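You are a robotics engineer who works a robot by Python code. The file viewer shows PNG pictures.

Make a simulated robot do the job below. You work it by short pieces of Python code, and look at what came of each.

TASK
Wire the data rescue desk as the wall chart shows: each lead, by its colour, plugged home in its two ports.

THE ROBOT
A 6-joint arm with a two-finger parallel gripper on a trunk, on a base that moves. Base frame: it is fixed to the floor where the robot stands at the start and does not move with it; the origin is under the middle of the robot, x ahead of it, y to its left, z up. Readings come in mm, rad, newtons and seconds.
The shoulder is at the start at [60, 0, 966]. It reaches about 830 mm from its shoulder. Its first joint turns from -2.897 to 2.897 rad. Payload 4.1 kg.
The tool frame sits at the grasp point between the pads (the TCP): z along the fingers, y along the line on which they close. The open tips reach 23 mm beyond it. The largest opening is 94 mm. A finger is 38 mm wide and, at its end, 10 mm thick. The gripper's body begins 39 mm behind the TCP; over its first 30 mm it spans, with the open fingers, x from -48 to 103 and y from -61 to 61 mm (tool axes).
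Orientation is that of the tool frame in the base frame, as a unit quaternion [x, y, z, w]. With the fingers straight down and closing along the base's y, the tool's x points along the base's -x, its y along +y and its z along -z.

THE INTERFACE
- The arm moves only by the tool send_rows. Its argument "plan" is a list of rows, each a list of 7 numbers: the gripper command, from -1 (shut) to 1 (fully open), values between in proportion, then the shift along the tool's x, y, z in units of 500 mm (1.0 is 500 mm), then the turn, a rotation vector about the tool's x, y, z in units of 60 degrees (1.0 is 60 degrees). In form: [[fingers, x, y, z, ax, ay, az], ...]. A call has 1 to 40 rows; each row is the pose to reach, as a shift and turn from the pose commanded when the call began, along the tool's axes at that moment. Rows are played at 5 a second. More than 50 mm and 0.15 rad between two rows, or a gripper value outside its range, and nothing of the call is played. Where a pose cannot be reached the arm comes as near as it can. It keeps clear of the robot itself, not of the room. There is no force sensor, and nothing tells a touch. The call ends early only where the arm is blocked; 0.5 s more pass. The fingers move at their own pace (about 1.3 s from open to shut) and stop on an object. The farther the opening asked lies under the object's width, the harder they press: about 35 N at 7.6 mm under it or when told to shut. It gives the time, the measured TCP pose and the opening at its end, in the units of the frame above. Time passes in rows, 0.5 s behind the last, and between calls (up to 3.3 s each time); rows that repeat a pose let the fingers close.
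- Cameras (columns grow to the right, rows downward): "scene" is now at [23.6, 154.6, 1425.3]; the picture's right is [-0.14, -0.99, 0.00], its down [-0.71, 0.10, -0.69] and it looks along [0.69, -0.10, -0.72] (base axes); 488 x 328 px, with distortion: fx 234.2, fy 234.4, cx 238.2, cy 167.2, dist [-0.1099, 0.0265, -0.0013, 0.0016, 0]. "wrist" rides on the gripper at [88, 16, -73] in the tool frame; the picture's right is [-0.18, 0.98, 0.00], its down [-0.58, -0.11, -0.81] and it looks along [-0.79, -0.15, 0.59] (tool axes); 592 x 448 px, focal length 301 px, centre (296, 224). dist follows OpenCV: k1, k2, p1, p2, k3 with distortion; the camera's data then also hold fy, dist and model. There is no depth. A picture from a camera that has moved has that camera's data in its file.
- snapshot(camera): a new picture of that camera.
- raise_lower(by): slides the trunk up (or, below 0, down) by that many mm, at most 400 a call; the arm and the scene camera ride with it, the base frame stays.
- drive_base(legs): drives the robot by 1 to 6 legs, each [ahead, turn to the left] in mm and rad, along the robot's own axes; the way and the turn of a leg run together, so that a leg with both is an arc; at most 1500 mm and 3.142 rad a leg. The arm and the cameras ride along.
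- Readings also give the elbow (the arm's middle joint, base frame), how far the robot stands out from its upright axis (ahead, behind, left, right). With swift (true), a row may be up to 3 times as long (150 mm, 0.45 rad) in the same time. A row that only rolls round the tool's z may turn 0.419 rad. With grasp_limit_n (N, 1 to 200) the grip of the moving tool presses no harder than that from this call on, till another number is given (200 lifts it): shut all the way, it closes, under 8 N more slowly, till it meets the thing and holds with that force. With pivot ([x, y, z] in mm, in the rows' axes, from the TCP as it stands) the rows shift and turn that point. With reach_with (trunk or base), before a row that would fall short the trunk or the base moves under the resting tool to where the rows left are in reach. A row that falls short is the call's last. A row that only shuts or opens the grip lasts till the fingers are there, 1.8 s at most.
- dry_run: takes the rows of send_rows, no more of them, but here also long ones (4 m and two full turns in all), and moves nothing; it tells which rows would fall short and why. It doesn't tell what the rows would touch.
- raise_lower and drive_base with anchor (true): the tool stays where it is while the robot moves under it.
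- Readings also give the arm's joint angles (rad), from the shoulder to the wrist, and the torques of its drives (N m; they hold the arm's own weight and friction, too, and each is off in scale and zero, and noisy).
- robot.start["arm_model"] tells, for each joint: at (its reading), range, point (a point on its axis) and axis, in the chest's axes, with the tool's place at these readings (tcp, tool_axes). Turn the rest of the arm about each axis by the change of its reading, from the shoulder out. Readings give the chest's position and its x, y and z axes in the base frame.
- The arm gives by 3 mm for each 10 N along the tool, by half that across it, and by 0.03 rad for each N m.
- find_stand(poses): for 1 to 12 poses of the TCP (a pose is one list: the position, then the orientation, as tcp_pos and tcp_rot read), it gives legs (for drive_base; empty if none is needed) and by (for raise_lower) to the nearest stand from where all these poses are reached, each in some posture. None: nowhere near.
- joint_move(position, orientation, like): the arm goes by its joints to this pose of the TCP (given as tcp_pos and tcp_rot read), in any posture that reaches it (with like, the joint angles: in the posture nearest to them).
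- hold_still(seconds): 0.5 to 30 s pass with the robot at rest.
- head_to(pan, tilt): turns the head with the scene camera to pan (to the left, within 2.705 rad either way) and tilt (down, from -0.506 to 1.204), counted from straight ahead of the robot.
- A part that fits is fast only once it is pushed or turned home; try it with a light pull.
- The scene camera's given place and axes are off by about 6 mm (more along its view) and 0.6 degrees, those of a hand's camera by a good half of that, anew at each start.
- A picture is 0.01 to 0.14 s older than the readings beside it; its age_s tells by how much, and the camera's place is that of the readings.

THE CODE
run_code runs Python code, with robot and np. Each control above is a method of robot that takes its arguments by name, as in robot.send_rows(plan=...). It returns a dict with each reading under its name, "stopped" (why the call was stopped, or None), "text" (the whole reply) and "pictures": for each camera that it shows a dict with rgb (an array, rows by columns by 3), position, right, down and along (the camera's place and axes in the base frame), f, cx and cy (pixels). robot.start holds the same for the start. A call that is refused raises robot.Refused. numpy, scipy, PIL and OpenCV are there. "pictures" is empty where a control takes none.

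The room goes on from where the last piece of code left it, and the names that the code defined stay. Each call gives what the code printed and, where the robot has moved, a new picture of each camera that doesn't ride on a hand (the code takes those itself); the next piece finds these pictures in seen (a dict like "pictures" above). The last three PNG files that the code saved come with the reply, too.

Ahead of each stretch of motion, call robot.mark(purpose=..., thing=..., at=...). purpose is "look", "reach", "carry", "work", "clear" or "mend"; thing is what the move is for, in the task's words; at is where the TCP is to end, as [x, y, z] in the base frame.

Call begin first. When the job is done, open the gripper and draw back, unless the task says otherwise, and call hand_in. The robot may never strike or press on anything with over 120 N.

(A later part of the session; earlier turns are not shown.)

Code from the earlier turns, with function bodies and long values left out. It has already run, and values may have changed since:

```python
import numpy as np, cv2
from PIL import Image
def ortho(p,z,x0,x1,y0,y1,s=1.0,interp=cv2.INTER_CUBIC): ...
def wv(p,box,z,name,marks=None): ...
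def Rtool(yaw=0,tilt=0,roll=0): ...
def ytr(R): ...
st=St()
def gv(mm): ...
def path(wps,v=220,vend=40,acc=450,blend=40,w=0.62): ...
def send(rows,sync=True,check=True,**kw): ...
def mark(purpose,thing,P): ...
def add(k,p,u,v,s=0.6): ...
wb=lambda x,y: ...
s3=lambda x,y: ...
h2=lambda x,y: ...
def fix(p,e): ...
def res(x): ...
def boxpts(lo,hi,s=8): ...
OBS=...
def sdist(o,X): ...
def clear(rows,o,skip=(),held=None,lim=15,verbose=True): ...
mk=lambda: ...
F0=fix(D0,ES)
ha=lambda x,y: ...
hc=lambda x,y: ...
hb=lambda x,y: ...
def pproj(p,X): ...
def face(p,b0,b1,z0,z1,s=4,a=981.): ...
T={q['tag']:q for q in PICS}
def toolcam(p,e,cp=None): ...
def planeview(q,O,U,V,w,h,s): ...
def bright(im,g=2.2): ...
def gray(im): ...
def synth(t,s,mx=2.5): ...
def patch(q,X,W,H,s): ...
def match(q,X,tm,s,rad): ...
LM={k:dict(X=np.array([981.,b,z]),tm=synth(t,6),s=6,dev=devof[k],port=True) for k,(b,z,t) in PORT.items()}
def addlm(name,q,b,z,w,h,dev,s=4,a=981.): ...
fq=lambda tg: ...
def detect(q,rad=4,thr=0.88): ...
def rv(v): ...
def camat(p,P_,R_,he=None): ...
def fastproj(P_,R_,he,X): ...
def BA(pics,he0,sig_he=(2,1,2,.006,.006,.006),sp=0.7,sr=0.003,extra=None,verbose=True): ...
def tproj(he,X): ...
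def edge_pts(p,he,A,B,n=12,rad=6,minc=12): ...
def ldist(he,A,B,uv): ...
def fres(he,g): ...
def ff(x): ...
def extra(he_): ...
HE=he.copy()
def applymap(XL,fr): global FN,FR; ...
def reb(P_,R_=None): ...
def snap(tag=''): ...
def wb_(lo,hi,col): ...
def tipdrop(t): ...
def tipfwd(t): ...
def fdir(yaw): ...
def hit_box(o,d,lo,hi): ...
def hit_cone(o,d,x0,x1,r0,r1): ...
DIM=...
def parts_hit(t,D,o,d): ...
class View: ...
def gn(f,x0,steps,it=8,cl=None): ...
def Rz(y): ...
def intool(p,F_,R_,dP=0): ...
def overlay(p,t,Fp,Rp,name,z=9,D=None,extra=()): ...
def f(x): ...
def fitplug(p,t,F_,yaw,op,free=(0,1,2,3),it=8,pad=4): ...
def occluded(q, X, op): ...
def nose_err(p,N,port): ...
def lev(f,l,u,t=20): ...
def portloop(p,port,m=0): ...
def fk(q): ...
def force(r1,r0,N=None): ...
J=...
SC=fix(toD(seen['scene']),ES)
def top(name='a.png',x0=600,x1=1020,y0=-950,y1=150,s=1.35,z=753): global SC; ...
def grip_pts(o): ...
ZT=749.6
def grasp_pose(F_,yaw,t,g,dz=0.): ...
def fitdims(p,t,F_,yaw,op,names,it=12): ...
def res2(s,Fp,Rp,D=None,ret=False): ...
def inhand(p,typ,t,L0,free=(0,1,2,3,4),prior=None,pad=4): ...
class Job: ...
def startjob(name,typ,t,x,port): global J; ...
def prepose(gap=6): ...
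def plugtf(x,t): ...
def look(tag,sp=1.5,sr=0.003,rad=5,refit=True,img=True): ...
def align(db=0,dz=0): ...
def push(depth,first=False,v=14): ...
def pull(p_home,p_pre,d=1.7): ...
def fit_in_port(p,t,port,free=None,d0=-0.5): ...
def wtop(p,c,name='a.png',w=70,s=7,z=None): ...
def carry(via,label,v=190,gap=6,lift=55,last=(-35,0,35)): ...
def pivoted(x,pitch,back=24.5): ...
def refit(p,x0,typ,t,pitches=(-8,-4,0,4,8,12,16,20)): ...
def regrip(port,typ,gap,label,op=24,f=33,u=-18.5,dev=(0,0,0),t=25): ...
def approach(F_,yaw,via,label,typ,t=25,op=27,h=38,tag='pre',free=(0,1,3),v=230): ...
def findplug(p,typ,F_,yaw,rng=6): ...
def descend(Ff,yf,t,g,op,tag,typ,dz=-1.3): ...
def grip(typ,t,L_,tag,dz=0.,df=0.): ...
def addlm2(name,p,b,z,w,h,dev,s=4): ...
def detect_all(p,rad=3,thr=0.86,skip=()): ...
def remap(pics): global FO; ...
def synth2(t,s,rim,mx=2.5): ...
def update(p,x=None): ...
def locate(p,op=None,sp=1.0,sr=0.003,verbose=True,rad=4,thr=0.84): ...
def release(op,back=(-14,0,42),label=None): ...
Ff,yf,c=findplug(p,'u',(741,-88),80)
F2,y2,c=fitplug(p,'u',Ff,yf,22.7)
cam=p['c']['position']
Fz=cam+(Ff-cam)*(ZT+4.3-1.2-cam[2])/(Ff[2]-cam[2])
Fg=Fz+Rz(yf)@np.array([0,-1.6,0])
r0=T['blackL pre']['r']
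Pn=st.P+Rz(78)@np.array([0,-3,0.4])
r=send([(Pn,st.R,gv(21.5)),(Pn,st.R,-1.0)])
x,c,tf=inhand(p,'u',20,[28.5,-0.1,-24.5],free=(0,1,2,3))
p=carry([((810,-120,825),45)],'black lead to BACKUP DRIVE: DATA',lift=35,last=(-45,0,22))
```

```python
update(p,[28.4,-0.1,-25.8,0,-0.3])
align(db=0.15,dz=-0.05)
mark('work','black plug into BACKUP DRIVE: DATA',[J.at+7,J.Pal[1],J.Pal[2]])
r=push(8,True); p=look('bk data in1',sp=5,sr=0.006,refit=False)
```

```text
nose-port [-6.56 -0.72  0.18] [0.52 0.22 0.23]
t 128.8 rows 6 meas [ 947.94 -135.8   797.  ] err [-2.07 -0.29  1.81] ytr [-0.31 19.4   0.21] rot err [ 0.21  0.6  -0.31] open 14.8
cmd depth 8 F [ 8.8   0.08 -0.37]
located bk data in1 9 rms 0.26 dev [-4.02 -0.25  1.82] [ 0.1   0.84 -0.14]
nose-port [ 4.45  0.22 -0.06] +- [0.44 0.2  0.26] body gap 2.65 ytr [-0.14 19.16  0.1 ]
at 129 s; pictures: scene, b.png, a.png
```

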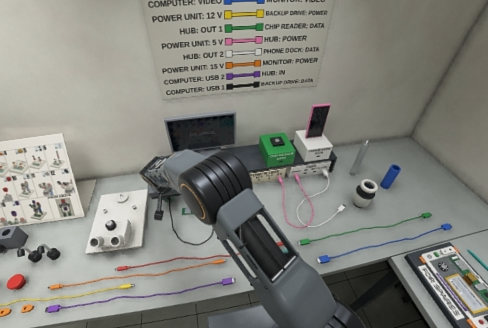

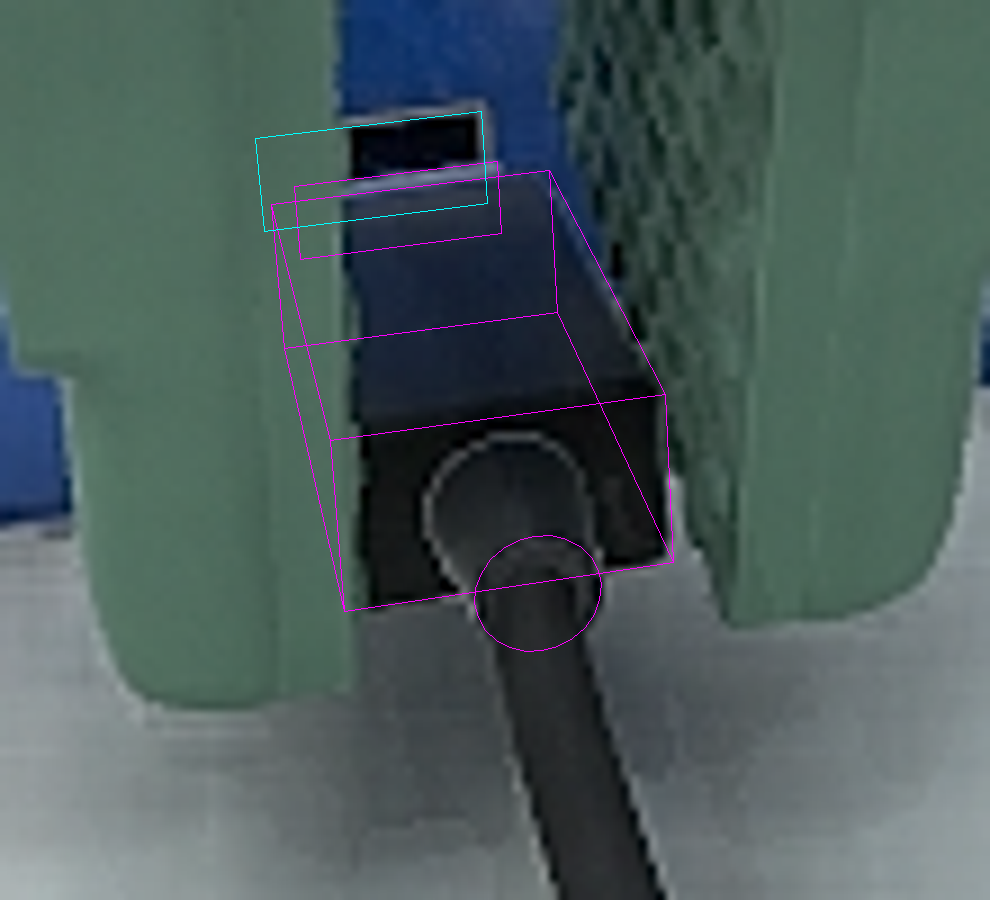

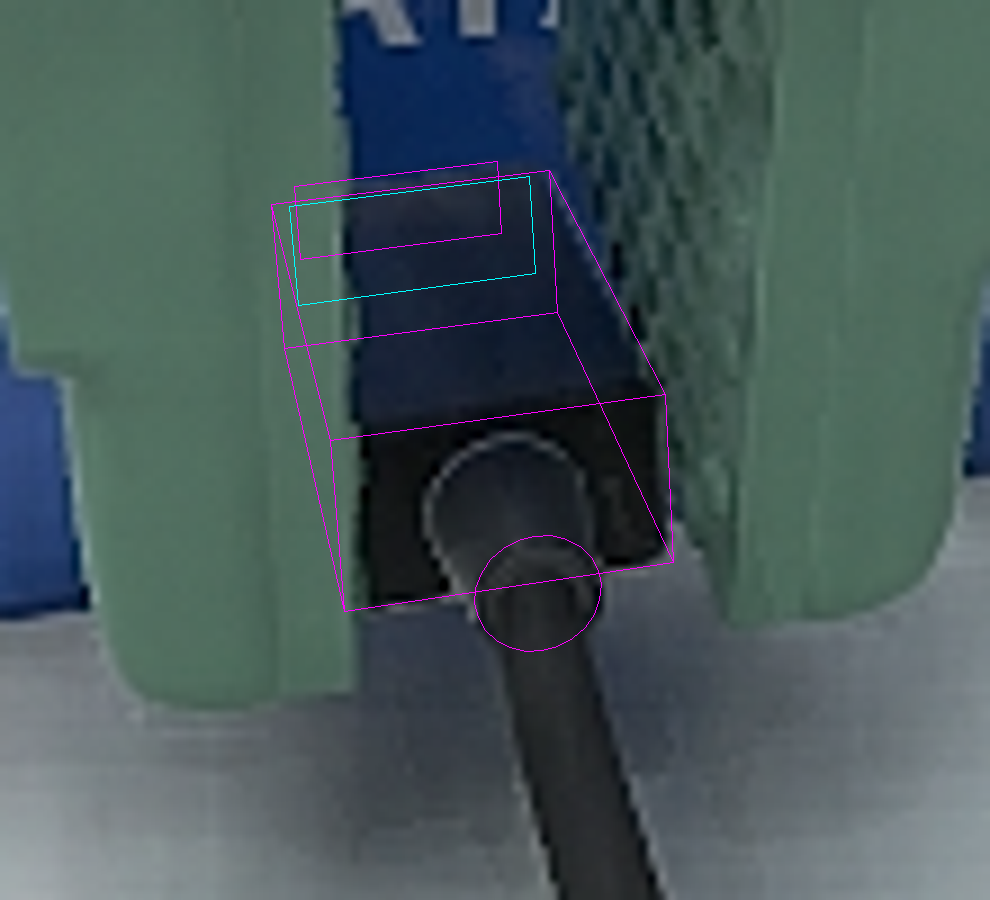

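```python
r=push(16); p=look('bk data in2',sp=9,sr=0.012,refit=False); print(p['Pt'])
if J.F[0]>17 and J.err[0]>5.8:
    f_,mv=pull(p,J.pre,d=2.2)
    if mv<1.0:
        p=release(27); wv(p,(0,0,592,448),2,'b.png'); top('c.png')
```

```text
t 129.5 rows 3 meas [ 950.99 -134.94  797.5 ] err [-7.02  0.57  2.31] ytr [-0.24 18.89 -0.07] rot err [-0.07  1.11 -0.24] open 14.8
cmd depth 16 F [23.88  1.51 -2.4 ]
located bk data in2 9 rms 0.27 dev [-9.8  -0.01  2.33] [-0.09  1.54 -0.14]
nose-port [6.35 0.38 0.02] +- [0.44 0.21 0.25] body gap 0.75 ytr [-0.14 18.46 -0.09]
[ 948.21 -135.52  797.52]
t 130.3 rows 2 meas [ 950.2  -134.78  797.5 ] err [3.48 0.74 2.31] ytr [-0.12 20.16  0.41] rot err [ 0.41 -0.16 -0.12] open 14.8
located bk data pull 9 rms 0.27 dev [ 0.99 -0.36  1.34] [ 0.32  0.2  -0.05]
pull F [-3.35 -2.09  2.18] moved back 0.51
t 131.1 rows 1 meas [ 948.46 -134.6   796.2 ] err [1.74 0.91 1.01] ytr [-0.11 20.06 -0.17] rot err [-0.17 -0.06 -0.11] open 26.6
t 132.1 rows 3 meas [ 933.42 -136.22  837.1 ] err [ 0.71 -0.71 -0.09] ytr [-0.11 20.06 -0.17] rot err [-0.17 -0.06 -0.11] open 26.6
located bk data out 16 rms 0.20 dev [-1.51 -0.83  1.33] [-0.13  0.24 -0.11]
seat ('gap -2.14 lat 0.43', 'yaw 0.9 pitch 6.6', 'c 1.63')
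at 132 s; pictures: scene, a.png, b.png, c.png
```

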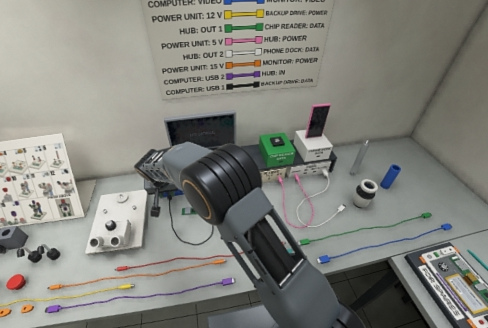

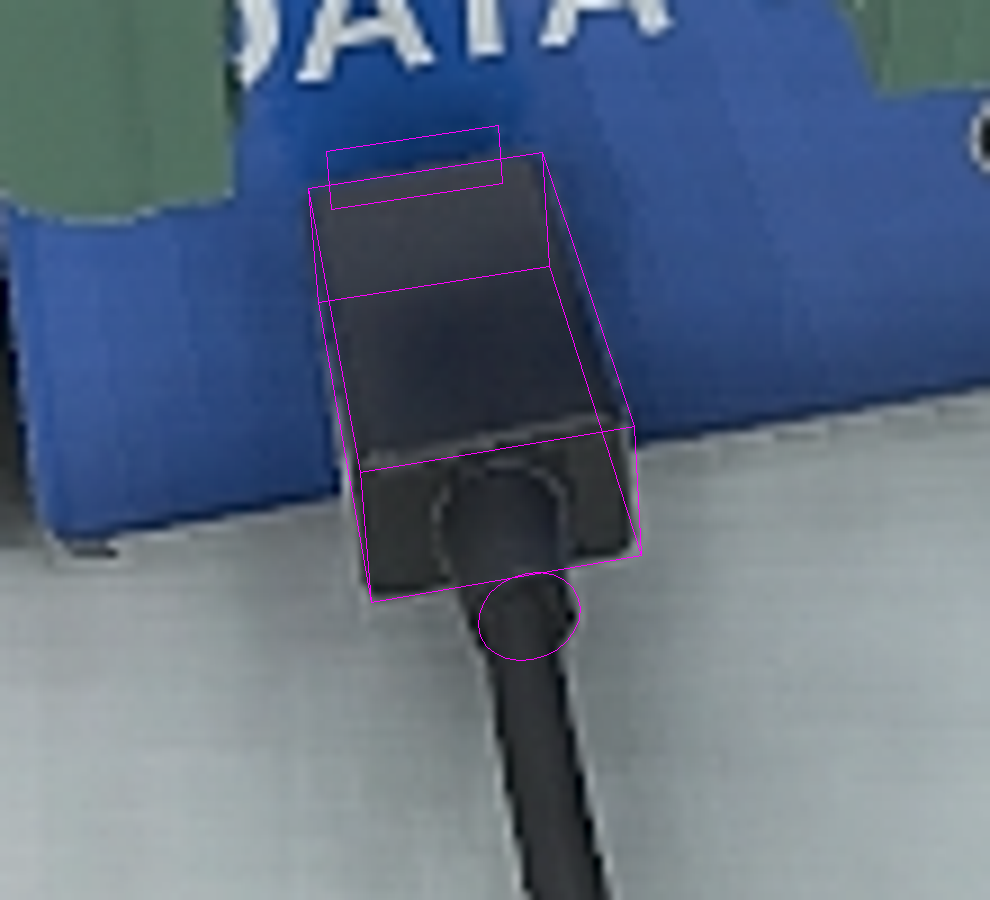

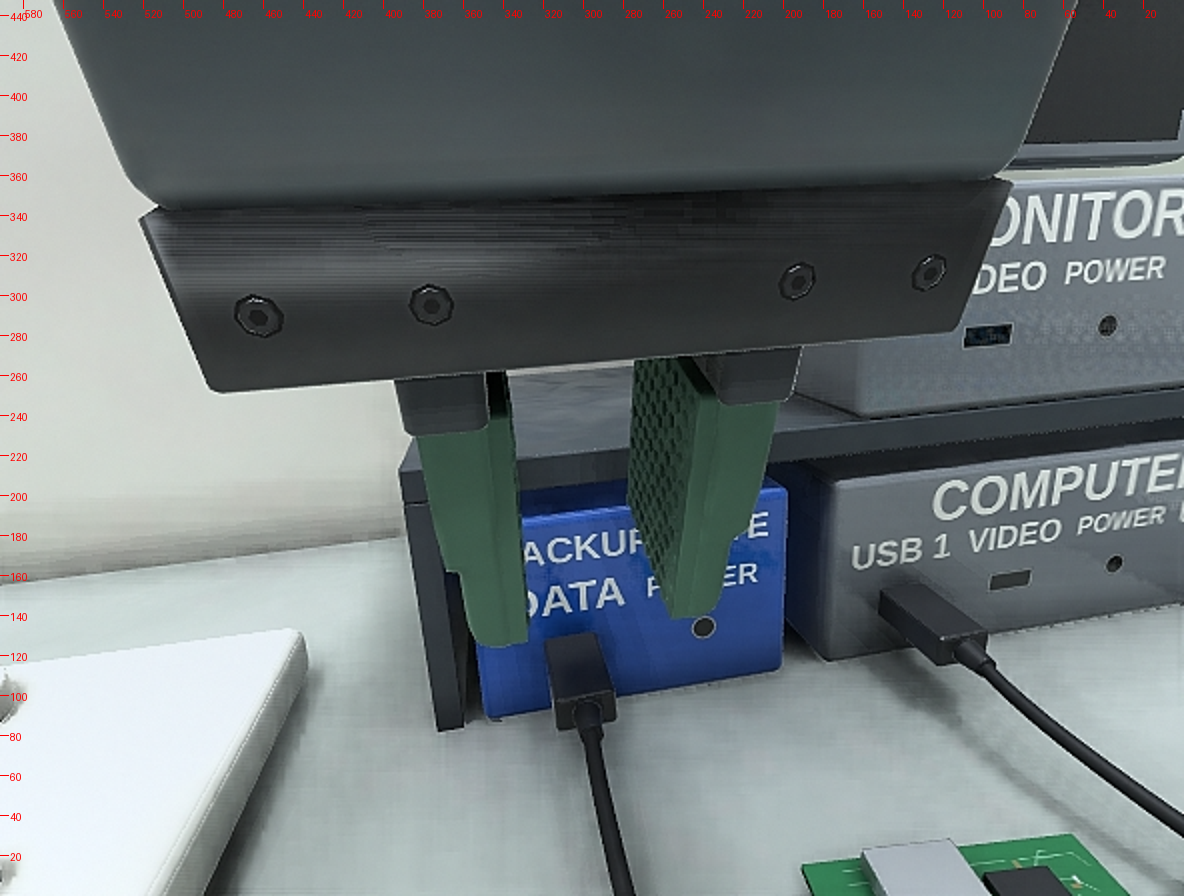

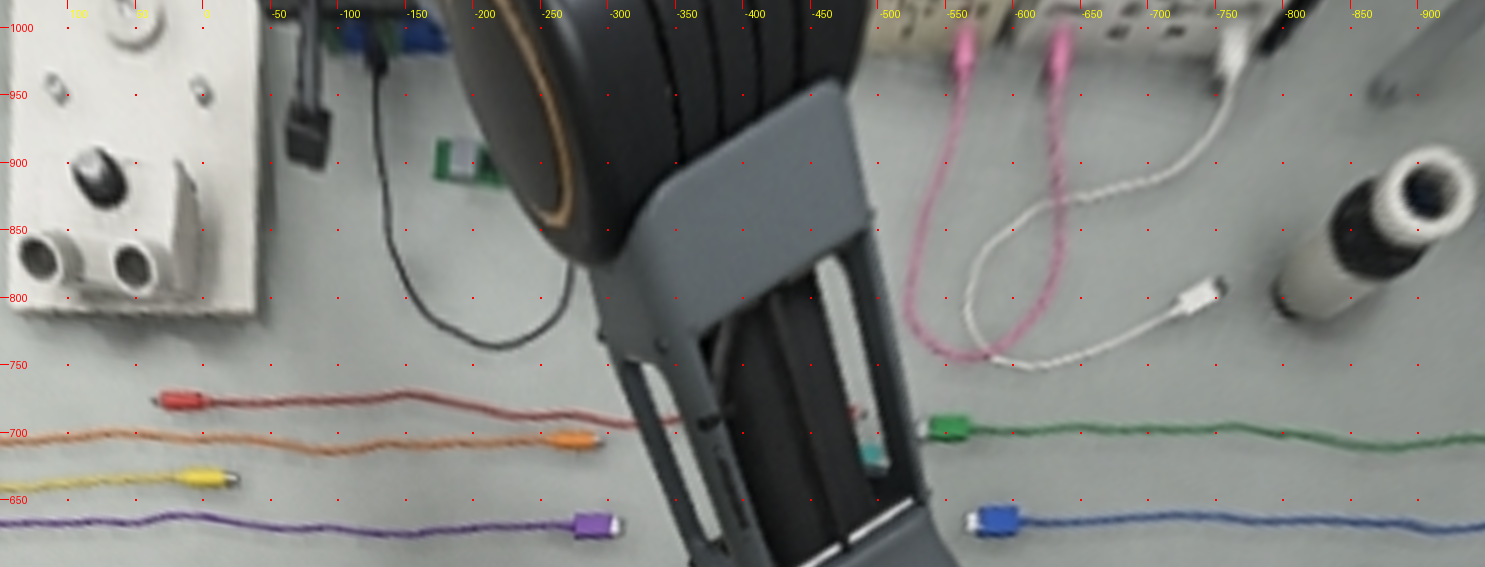

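```python
import inspect
top('a.png',560,1020,-620,560,1.3)
Image.fromarray(SC['rgb']).resize((1464,984),Image.LANCZOS).save('b.png')
print(OBS.keys()); print(DIM)
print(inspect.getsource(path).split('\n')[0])
```

```text
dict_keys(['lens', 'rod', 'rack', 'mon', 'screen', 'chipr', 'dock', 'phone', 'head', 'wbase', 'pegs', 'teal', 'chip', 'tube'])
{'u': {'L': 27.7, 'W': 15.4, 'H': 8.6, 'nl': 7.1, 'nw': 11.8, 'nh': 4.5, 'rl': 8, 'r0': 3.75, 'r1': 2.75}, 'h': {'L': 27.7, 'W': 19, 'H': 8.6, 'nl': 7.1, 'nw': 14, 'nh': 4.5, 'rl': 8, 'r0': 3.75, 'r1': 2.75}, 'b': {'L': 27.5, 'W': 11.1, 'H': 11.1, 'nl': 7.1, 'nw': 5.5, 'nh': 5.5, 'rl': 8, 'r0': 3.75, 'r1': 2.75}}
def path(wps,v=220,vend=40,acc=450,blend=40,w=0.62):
at 132 s; pictures: a.png, b.png
```

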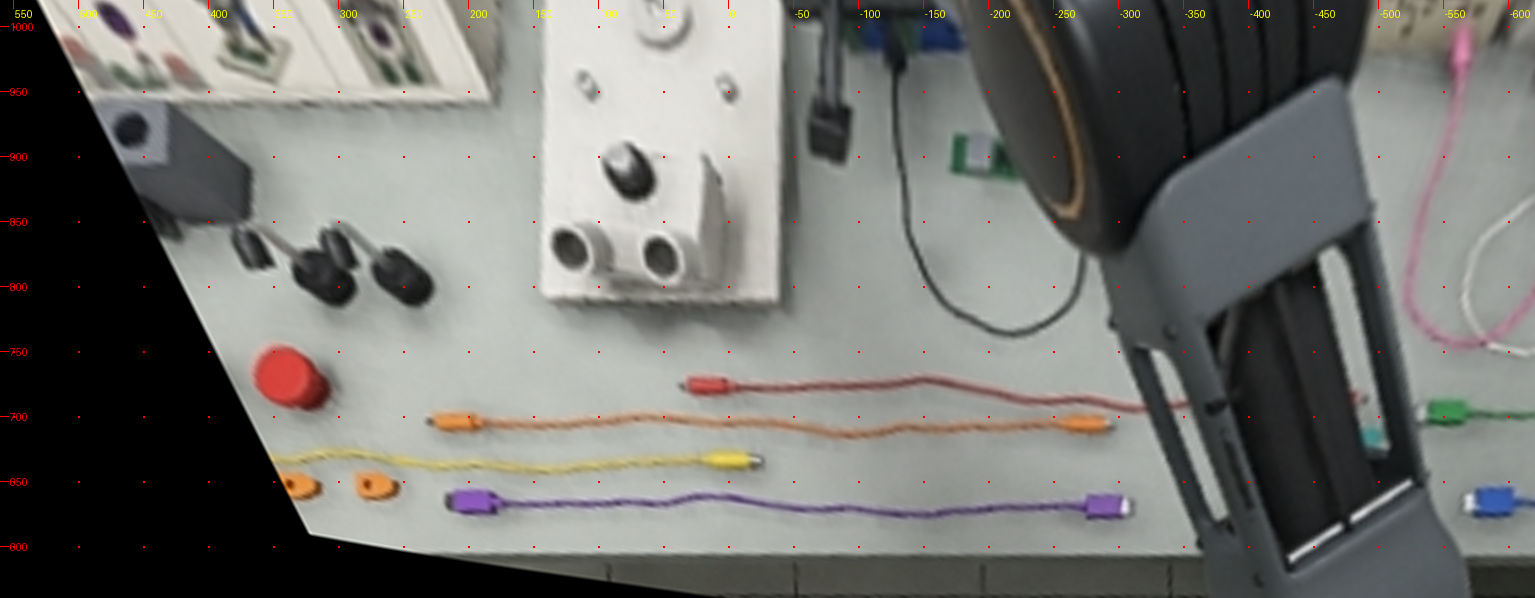

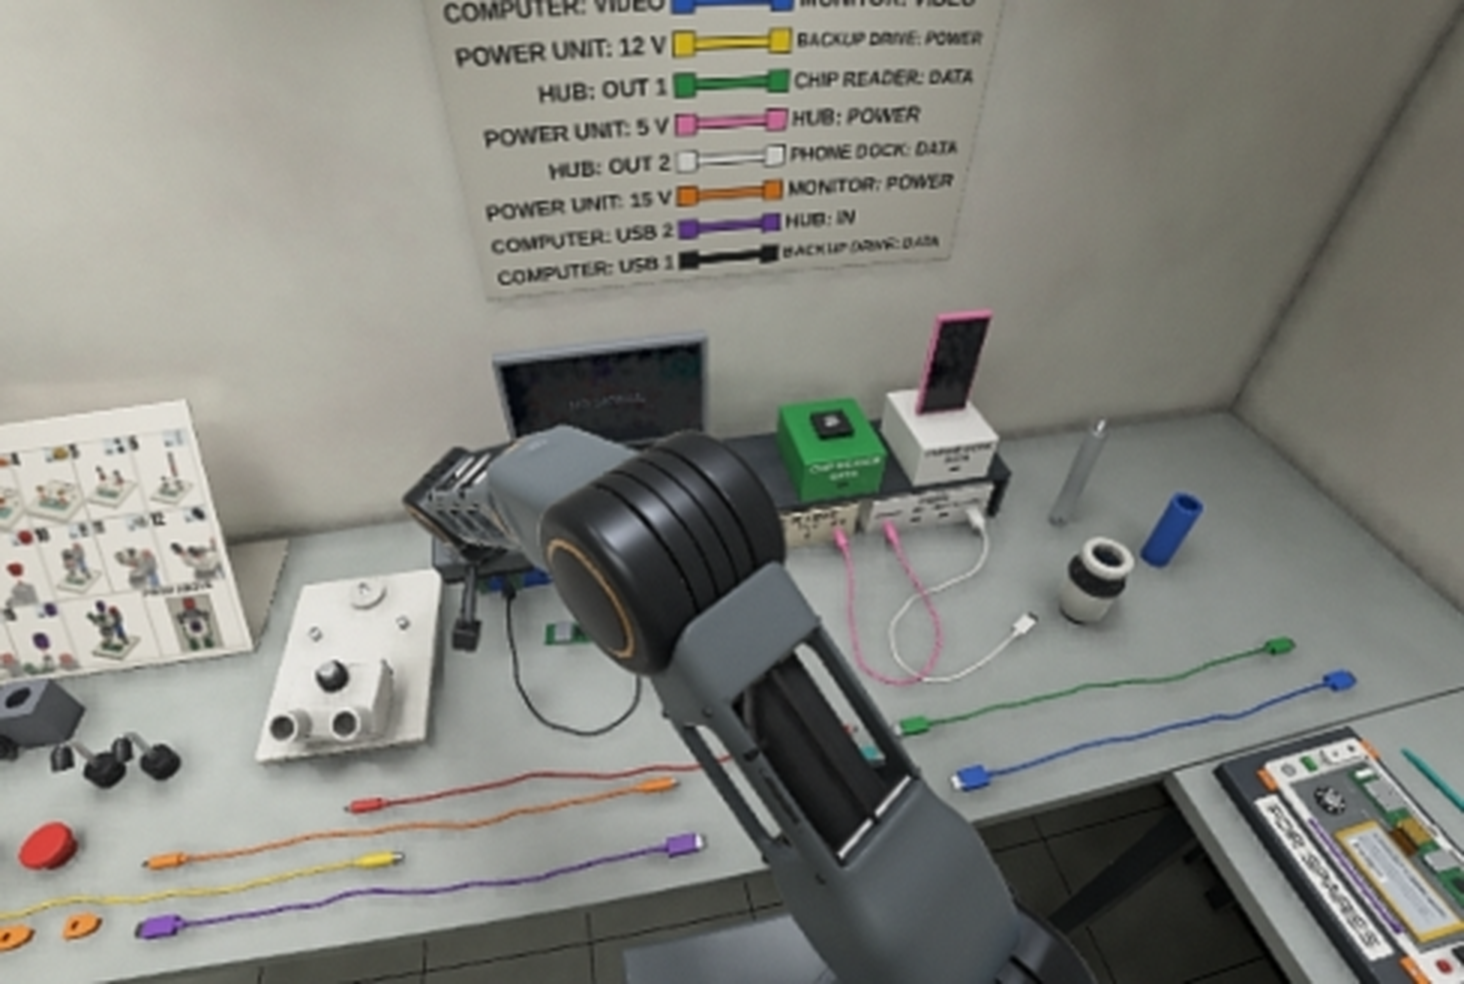

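```python
print(OBS)
for k,p in T.items():
    try:
        c=p['c']; uv=fastproj(p['Pc'],p['Rc'],HE,np.array([[707,-470,755.]]))[0]
        if 0<uv[0]<592 and 0<uv[1]<448: print(k,np.round(p['Pc']),np.round(ytr(p['Rc'])),np.round(uv))
    except Exception as e: print(k,'err',e)
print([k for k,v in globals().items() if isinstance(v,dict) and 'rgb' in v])
```

```text
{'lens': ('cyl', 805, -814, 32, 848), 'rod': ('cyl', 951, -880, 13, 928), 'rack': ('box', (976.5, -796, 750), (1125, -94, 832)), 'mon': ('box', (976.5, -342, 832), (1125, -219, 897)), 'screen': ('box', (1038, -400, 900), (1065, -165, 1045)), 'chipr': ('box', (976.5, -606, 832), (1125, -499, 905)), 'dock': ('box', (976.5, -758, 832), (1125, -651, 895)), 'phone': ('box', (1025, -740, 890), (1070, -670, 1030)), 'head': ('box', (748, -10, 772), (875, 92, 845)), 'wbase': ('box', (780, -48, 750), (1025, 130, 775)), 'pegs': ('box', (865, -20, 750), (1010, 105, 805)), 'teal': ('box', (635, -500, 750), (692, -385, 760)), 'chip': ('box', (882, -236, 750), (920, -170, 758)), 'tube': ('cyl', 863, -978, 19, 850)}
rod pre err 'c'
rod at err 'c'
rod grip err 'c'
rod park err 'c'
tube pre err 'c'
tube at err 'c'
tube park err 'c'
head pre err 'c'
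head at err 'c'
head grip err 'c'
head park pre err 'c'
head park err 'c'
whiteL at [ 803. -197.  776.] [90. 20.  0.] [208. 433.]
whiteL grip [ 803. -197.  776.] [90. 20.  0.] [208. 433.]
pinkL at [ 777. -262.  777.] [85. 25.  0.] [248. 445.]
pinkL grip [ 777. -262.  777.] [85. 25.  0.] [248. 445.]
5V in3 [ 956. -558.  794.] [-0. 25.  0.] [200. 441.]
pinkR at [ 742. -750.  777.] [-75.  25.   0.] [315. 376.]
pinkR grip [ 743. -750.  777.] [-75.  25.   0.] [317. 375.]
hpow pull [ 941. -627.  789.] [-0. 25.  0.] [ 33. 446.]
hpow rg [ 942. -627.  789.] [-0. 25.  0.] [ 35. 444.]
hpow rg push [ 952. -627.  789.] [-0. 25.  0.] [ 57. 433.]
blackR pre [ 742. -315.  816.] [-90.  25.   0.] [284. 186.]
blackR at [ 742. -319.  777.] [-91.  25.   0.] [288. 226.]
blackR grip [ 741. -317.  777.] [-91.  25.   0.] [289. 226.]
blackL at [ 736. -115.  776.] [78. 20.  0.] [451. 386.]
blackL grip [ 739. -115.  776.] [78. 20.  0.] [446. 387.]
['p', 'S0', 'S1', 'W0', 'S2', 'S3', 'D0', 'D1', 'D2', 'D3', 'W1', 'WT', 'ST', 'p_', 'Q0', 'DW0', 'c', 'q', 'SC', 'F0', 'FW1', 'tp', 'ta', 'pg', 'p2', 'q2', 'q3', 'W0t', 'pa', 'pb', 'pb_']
at 132 s; pictures: none, as the robot has not moved
```

```python
p=T['blackR pre']; wtop(p,(700,-450),'a.png',w=70,s=7,z=ZT+8)
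wv(p,(200,120,400,260),6,'b.png')
for n in ['D0','D1','D2','D3','F0','S0','S1']:
    print(n, np.round(globals()[n]['position']))
Image.fromarray(ortho(F0,757,620,780,-560,-340,5)).save('c.png')
```

```text
D0 [  72.  139. 1425.]
D1 [  85.  132. 1468.]
D2 [  49.  151. 1397.]
D3 [ 384. -274. 1430.]
F0 [  72.  142. 1426.]
S0 [  24.  155. 1425.]
S1 [  38.  153. 1468.]
at 132 s; pictures: a.png, b.png, c.png
```

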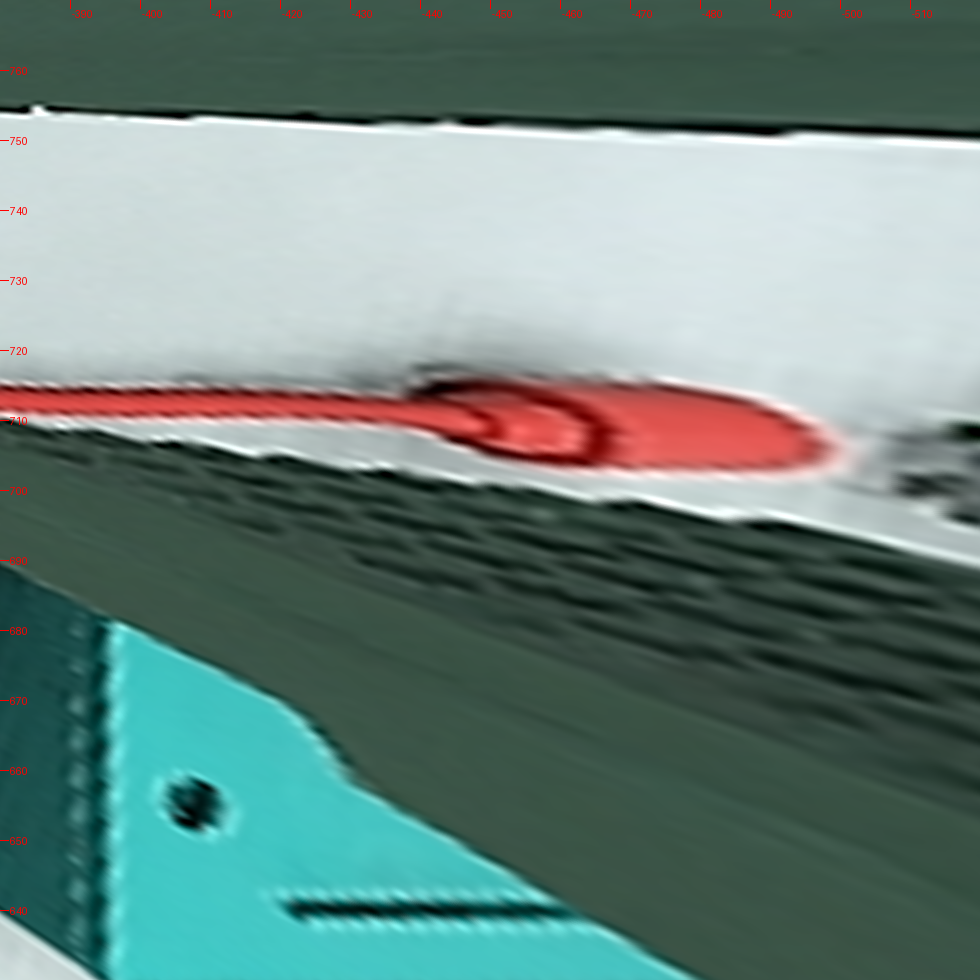

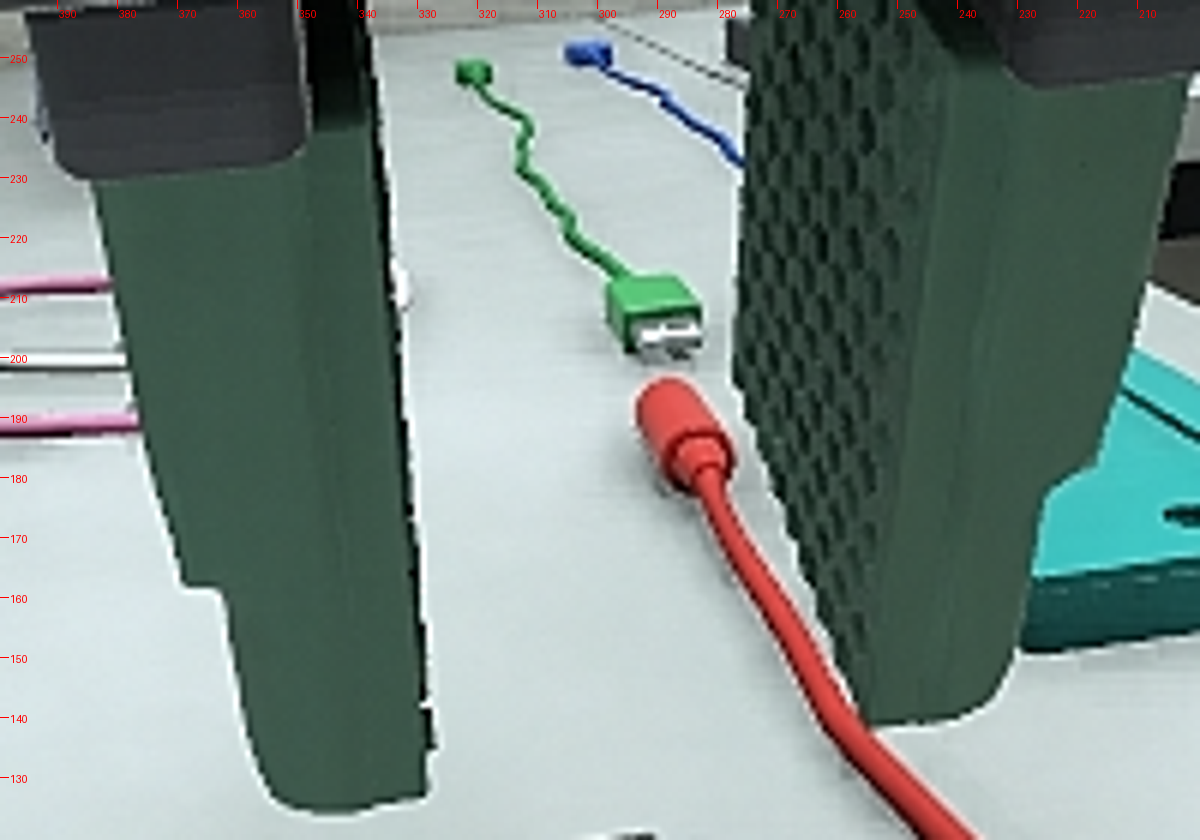

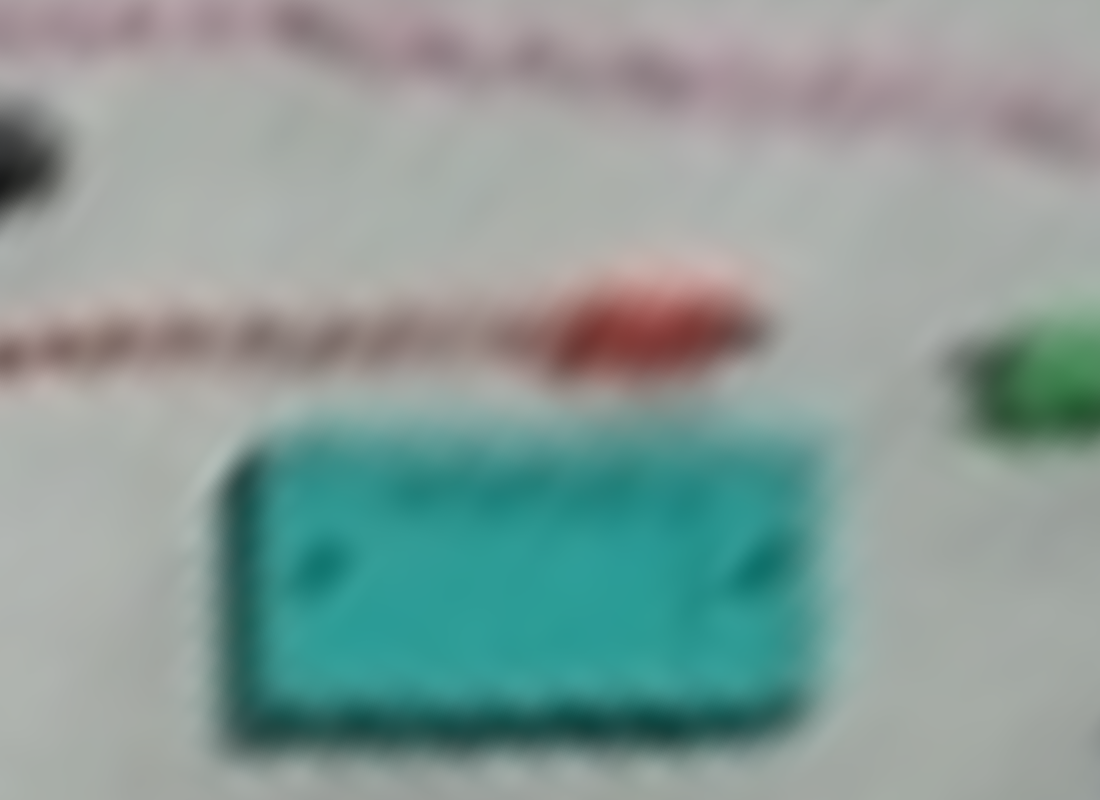

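```python
for port,typ in [('19V','b'),('12V','b'),('bk pow','b'),('USB2','u'),('cpow','b'),('mpow','b'),('chip','u')]:
    for t in (10,13,16,20,25):
        f=tipfwd(t)+3; u=DIM[typ]['H']/2-tipdrop(t)-0.45
        P_=LM[port]['X']-[f,0,u]; R_=Rtool(0,t); out={}
        for pn,pts_ in grip_pts(24).items():
            X=pts_@R_.T+P_
            for k in ['rack','mon','screen','chipr','dock','phone','wbase','pegs']:
                dd=sdist(OBS[k],X).min()
                if dd<8: out[(pn,k)]=round(float(dd),1)
        print(port,t,'f %.1f'%f,out)
```

```text
19V 10 f 25.1 {('fing', 'rack'): 1.9, ('body', 'rack'): 4.6, ('body', 'chipr'): 3.8, ('bump', 'rack'): 3.8, ('bump', 'chipr'): 7.4, ('wrist', 'chipr'): 5.7}
19V 13 f 26.1 {('fing', 'rack'): 1.9, ('body', 'chipr'): 7.1, ('bump', 'rack'): 5.9, ('bump', 'chipr'): 7.4}
19V 16 f 27.0 {('fing', 'rack'): 1.9, ('bump', 'chipr'): 7.4}
19V 20 f 28.2 {('fing', 'rack'): 1.9, ('bump', 'chipr'): 7.4}
19V 25 f 29.4 {('fing', 'rack'): 1.9, ('bump', 'chipr'): 7.6}
12V 10 f 25.1 {('fing', 'rack'): 1.9, ('body', 'rack'): 4.7, ('bump', 'rack'): 3.8}
12V 13 f 26.1 {('fing', 'rack'): 1.9, ('bump', 'rack'): 6.0}
12V 16 f 27.0 {('fing', 'rack'): 1.9}
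12V 20 f 28.2 {('fing', 'rack'): 1.9}
12V 25 f 29.4 {('fing', 'rack'): 2.0}
bk pow 10 f 25.1 {('fing', 'rack'): 2.2, ('body', 'rack'): 4.9, ('body', 'mon'): 4.1, ('bump', 'rack'): 3.9, ('wrist', 'mon'): 6.4}
bk pow 13 f 26.1 {('fing', 'rack'): 2.2, ('body', 'mon'): 7.4, ('bump', 'rack'): 6.0}
bk pow 16 f 27.0 {('fing', 'rack'): 2.2}
bk pow 20 f 28.2 {('fing', 'rack'): 2.3}
bk pow 25 f 29.4 {('fing', 'rack'): 2.3}
USB2 10 f 25.1 {('fing', 'rack'): 1.9, ('body', 'rack'): 5.5, ('body', 'mon'): 3.8, ('bump', 'rack'): 5.1, ('bump', 'mon'): 7.9, ('wrist', 'mon'): 5.8}
USB2 13 f 26.1 {('fing', 'rack'): 1.9, ('body', 'mon'): 7.1, ('bump', 'rack'): 7.2, ('bump', 'mon'): 7.9}
USB2 16 f 27.0 {('fing', 'rack'): 1.9, ('bump', 'mon'): 7.9}
USB2 20 f 28.2 {('fing', 'rack'): 1.9, ('bump', 'mon'): 7.9}
USB2 25 f 29.4 {('fing', 'rack'): 1.9}
cpow 10 f 25.1 {('fing', 'rack'): 1.9, ('body', 'rack'): 4.7, ('body', 'mon'): 3.8, ('bump', 'rack'): 3.9, ('bump', 'mon'): -13.7, ('wrist', 'mon'): 5.8}
cpow 13 f 26.1 {('fing', 'rack'): 1.9, ('body', 'mon'): 7.1, ('bump', 'rack'): 6.0, ('bump', 'mon'): -10.7}
cpow 16 f 27.0 {('fing', 'rack'): 1.9, ('bump', 'mon'): -8.9}
cpow 20 f 28.2 {('fing', 'rack'): 1.9, ('bump', 'mon'): -4.1}
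cpow 25 f 29.4 {('fing', 'rack'): 2.0, ('bump', 'mon'): 1.9}
mpow 10 f 25.1 {('fing', 'mon'): 2.1}
mpow 13 f 26.1 {('fing', 'mon'): 2.1}
mpow 16 f 27.0 {('fing', 'mon'): 2.1}
mpow 20 f 28.2 {('fing', 'mon'): 2.1}
mpow 25 f 29.4 {('fing', 'mon'): 2.2}
chip 10 f 25.1 {('fing', 'chipr'): 2.3}
chip 13 f 26.1 {('fing', 'chipr'): 2.3}
chip 16 f 27.0 {('fing', 'chipr'): 2.3}
chip 20 f 28.2 {('fing', 'chipr'): 2.3}
chip 25 f 29.4 {('fing', 'chipr'): 2.4}
at 132 s; pictures: none, as the robot has not moved
```

```python
p=approach((708.5,-484),-91,[((880,-170,865),-10),((760,-380,860),-70)],'red lead',"b",t=16,op=20,h=34,tag='redR pre')
Ff,yf,c=findplug(p,'b',(708.5,-484),-91)
```

```text
near: {}
t 135.8 rows 16 meas [ 709.31 -457.54  811.8 ] err [0.36 0.44 1.02] ytr [-91.19  15.93  -0.18] rot err [ 0.07  0.18 -0.19] open 20.3
plug [ 708.21 -484.17  755.15] yaw -91.3 cost 0.65
at 136 s; pictures: scene, c.png, a.png, b.png
```

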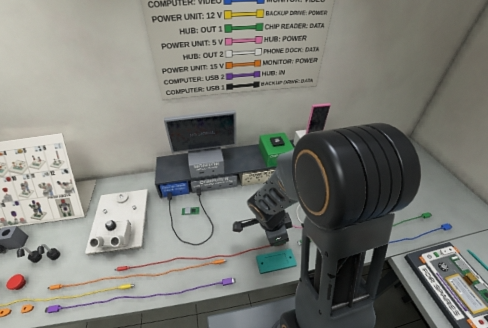

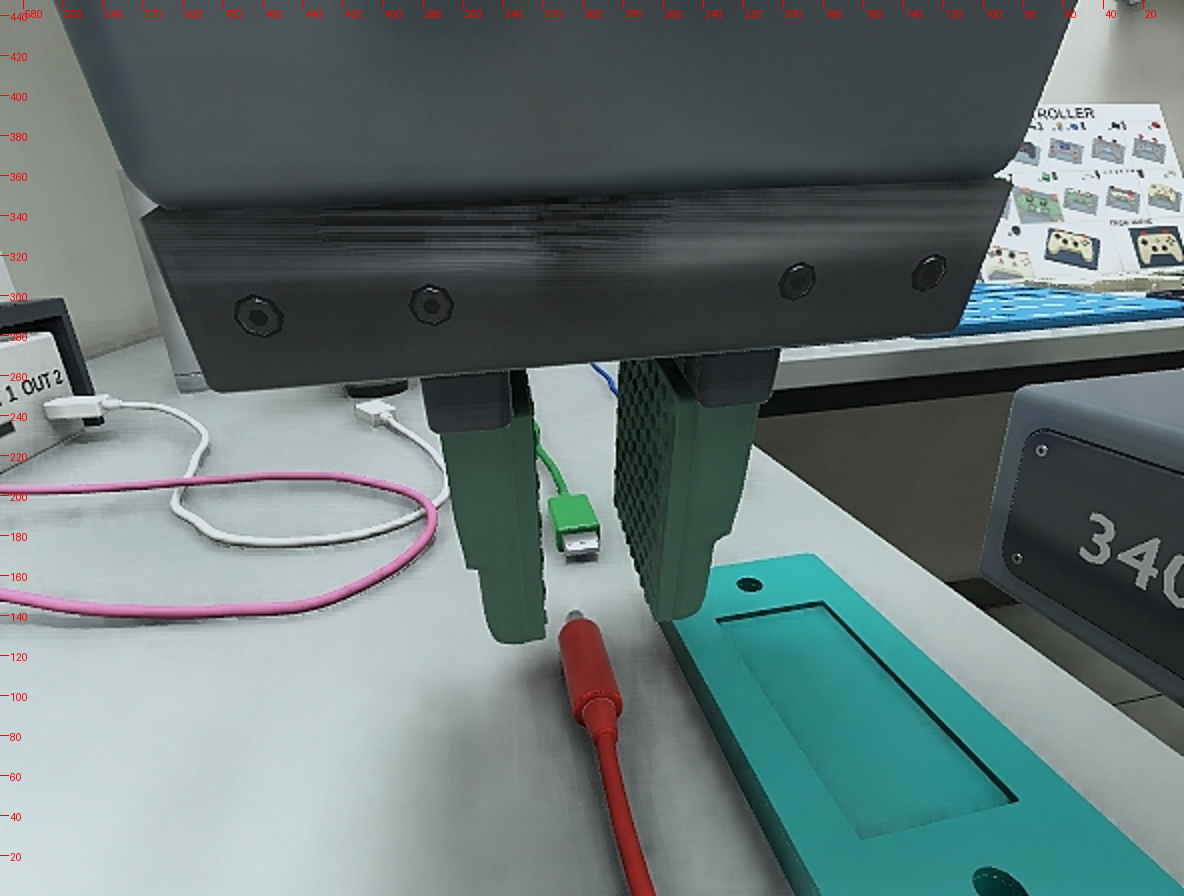

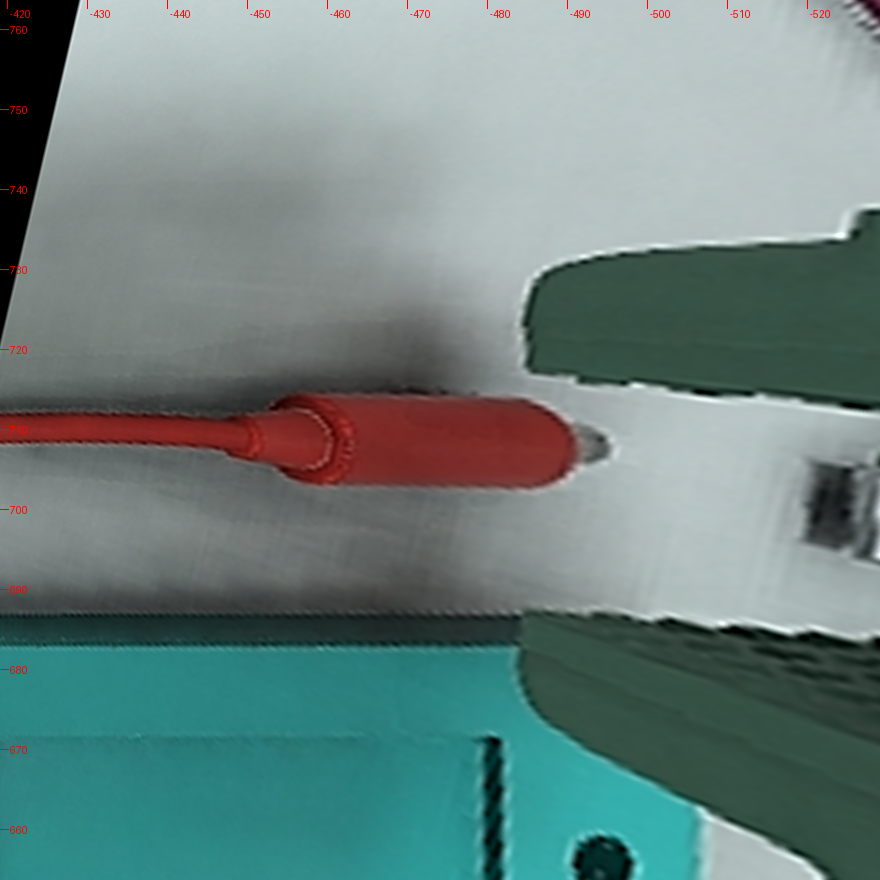

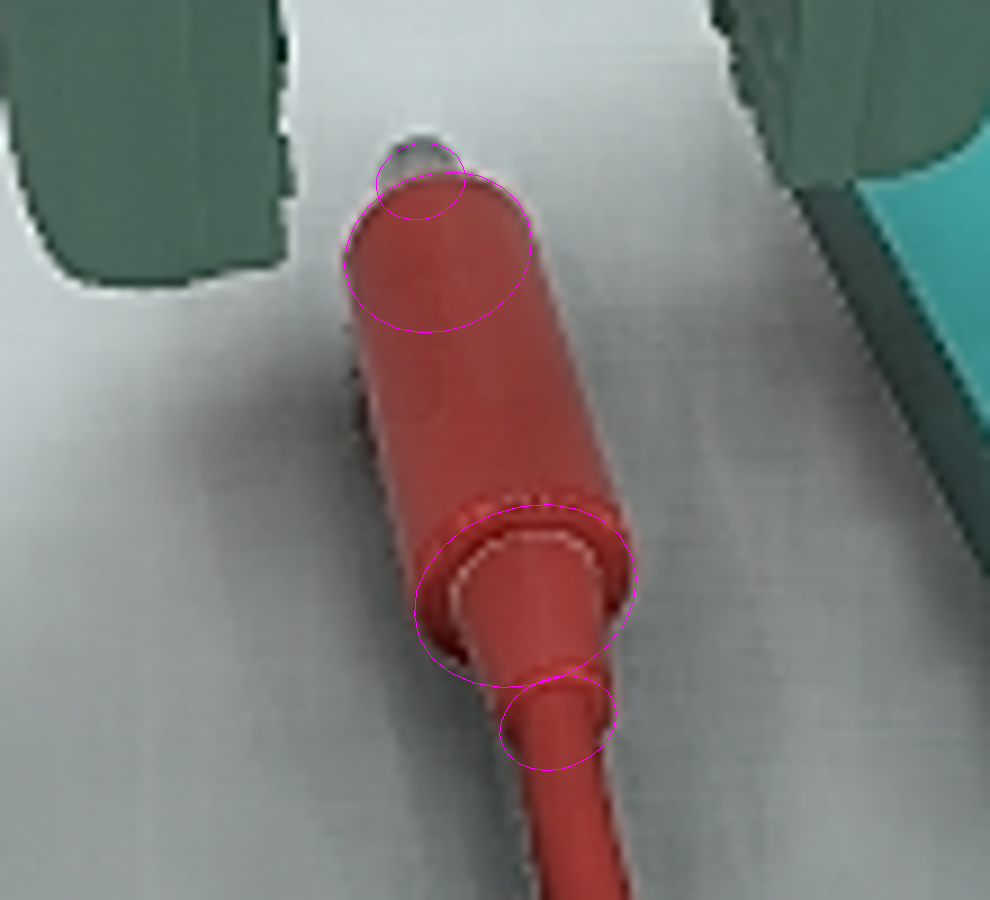

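```python
L_,dy=descend(Ff+[0.6,0,0],yf,16,3.0,20,'redR at','b',dz=-0.9)
wv(T['redR at'],(150,60,450,300),4,'b.png')
```

```text
t 136.8 rows 3 meas [ 709.58 -456.15  777.5 ] err [0.17 1.01 1.62] ytr [-91.18  15.86  -0.09] rot err [0.14 0.09 0.08] open 20.4
F [-1.53  1.36 -2.46]
in hand by size [ 27.61  -1.32 -22.12] by touch [ 27.53  -1.31 -22.08] g 3.51 dyaw -0.40 cost 1.23
at 137 s; pictures: scene, a.png, b.png
```

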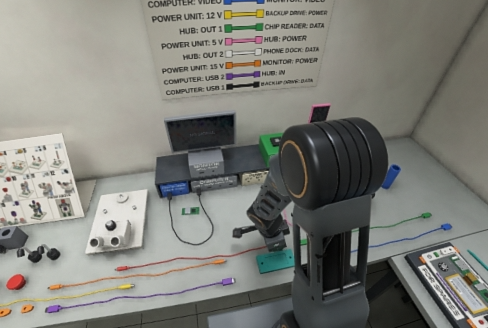

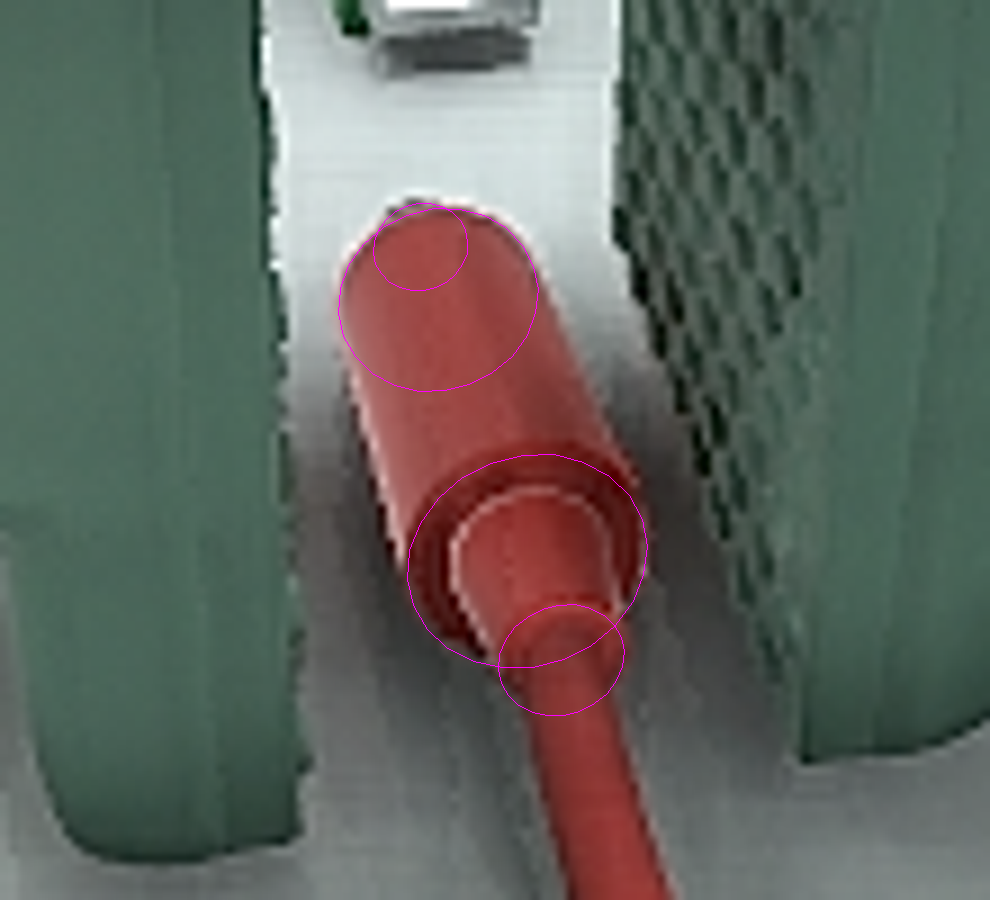

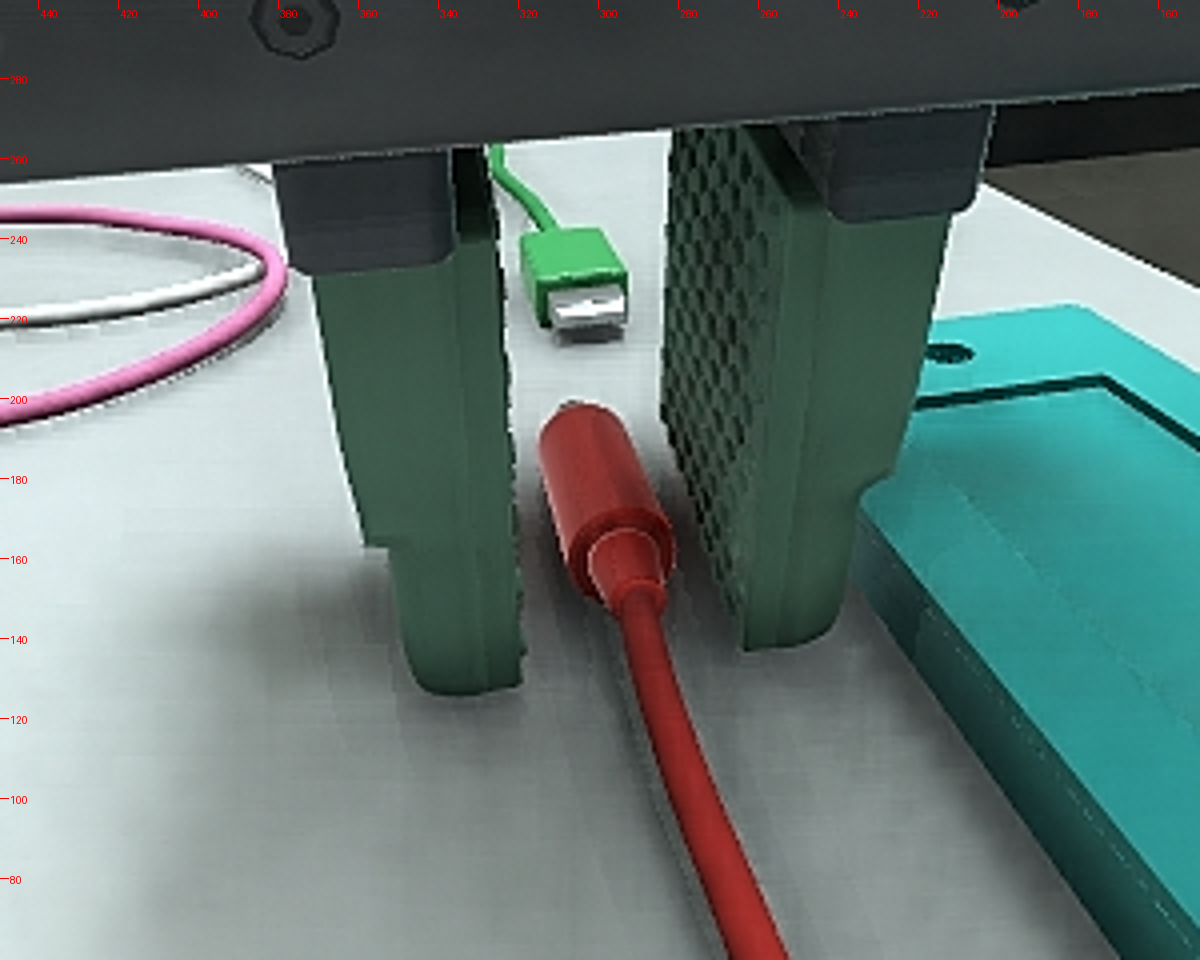

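```python
x=grip('b',16,L_,'redR grip')
print(inhand(T['redR grip'],'b',16,x,free=(0,1,2,3,4))[:2])
```

```text
t 137.4 rows 1 meas [ 709.6  -457.63  776.5 ] err [ 1.5  -0.51  0.62] ytr [-91.35  15.93  -0.16] rot err [ 0.07  0.16 -0.09] open 9.9
F [ 0.37 -0.91  2.19]
fit [ 27.     0.19 -22.08   0.48   0.  ] c 1.74
(array([ 24.57,   0.49, -20.98,   0.23,  -0.98]), np.float64(1.6785741559772887))
at 137 s; pictures: scene, a.png
```

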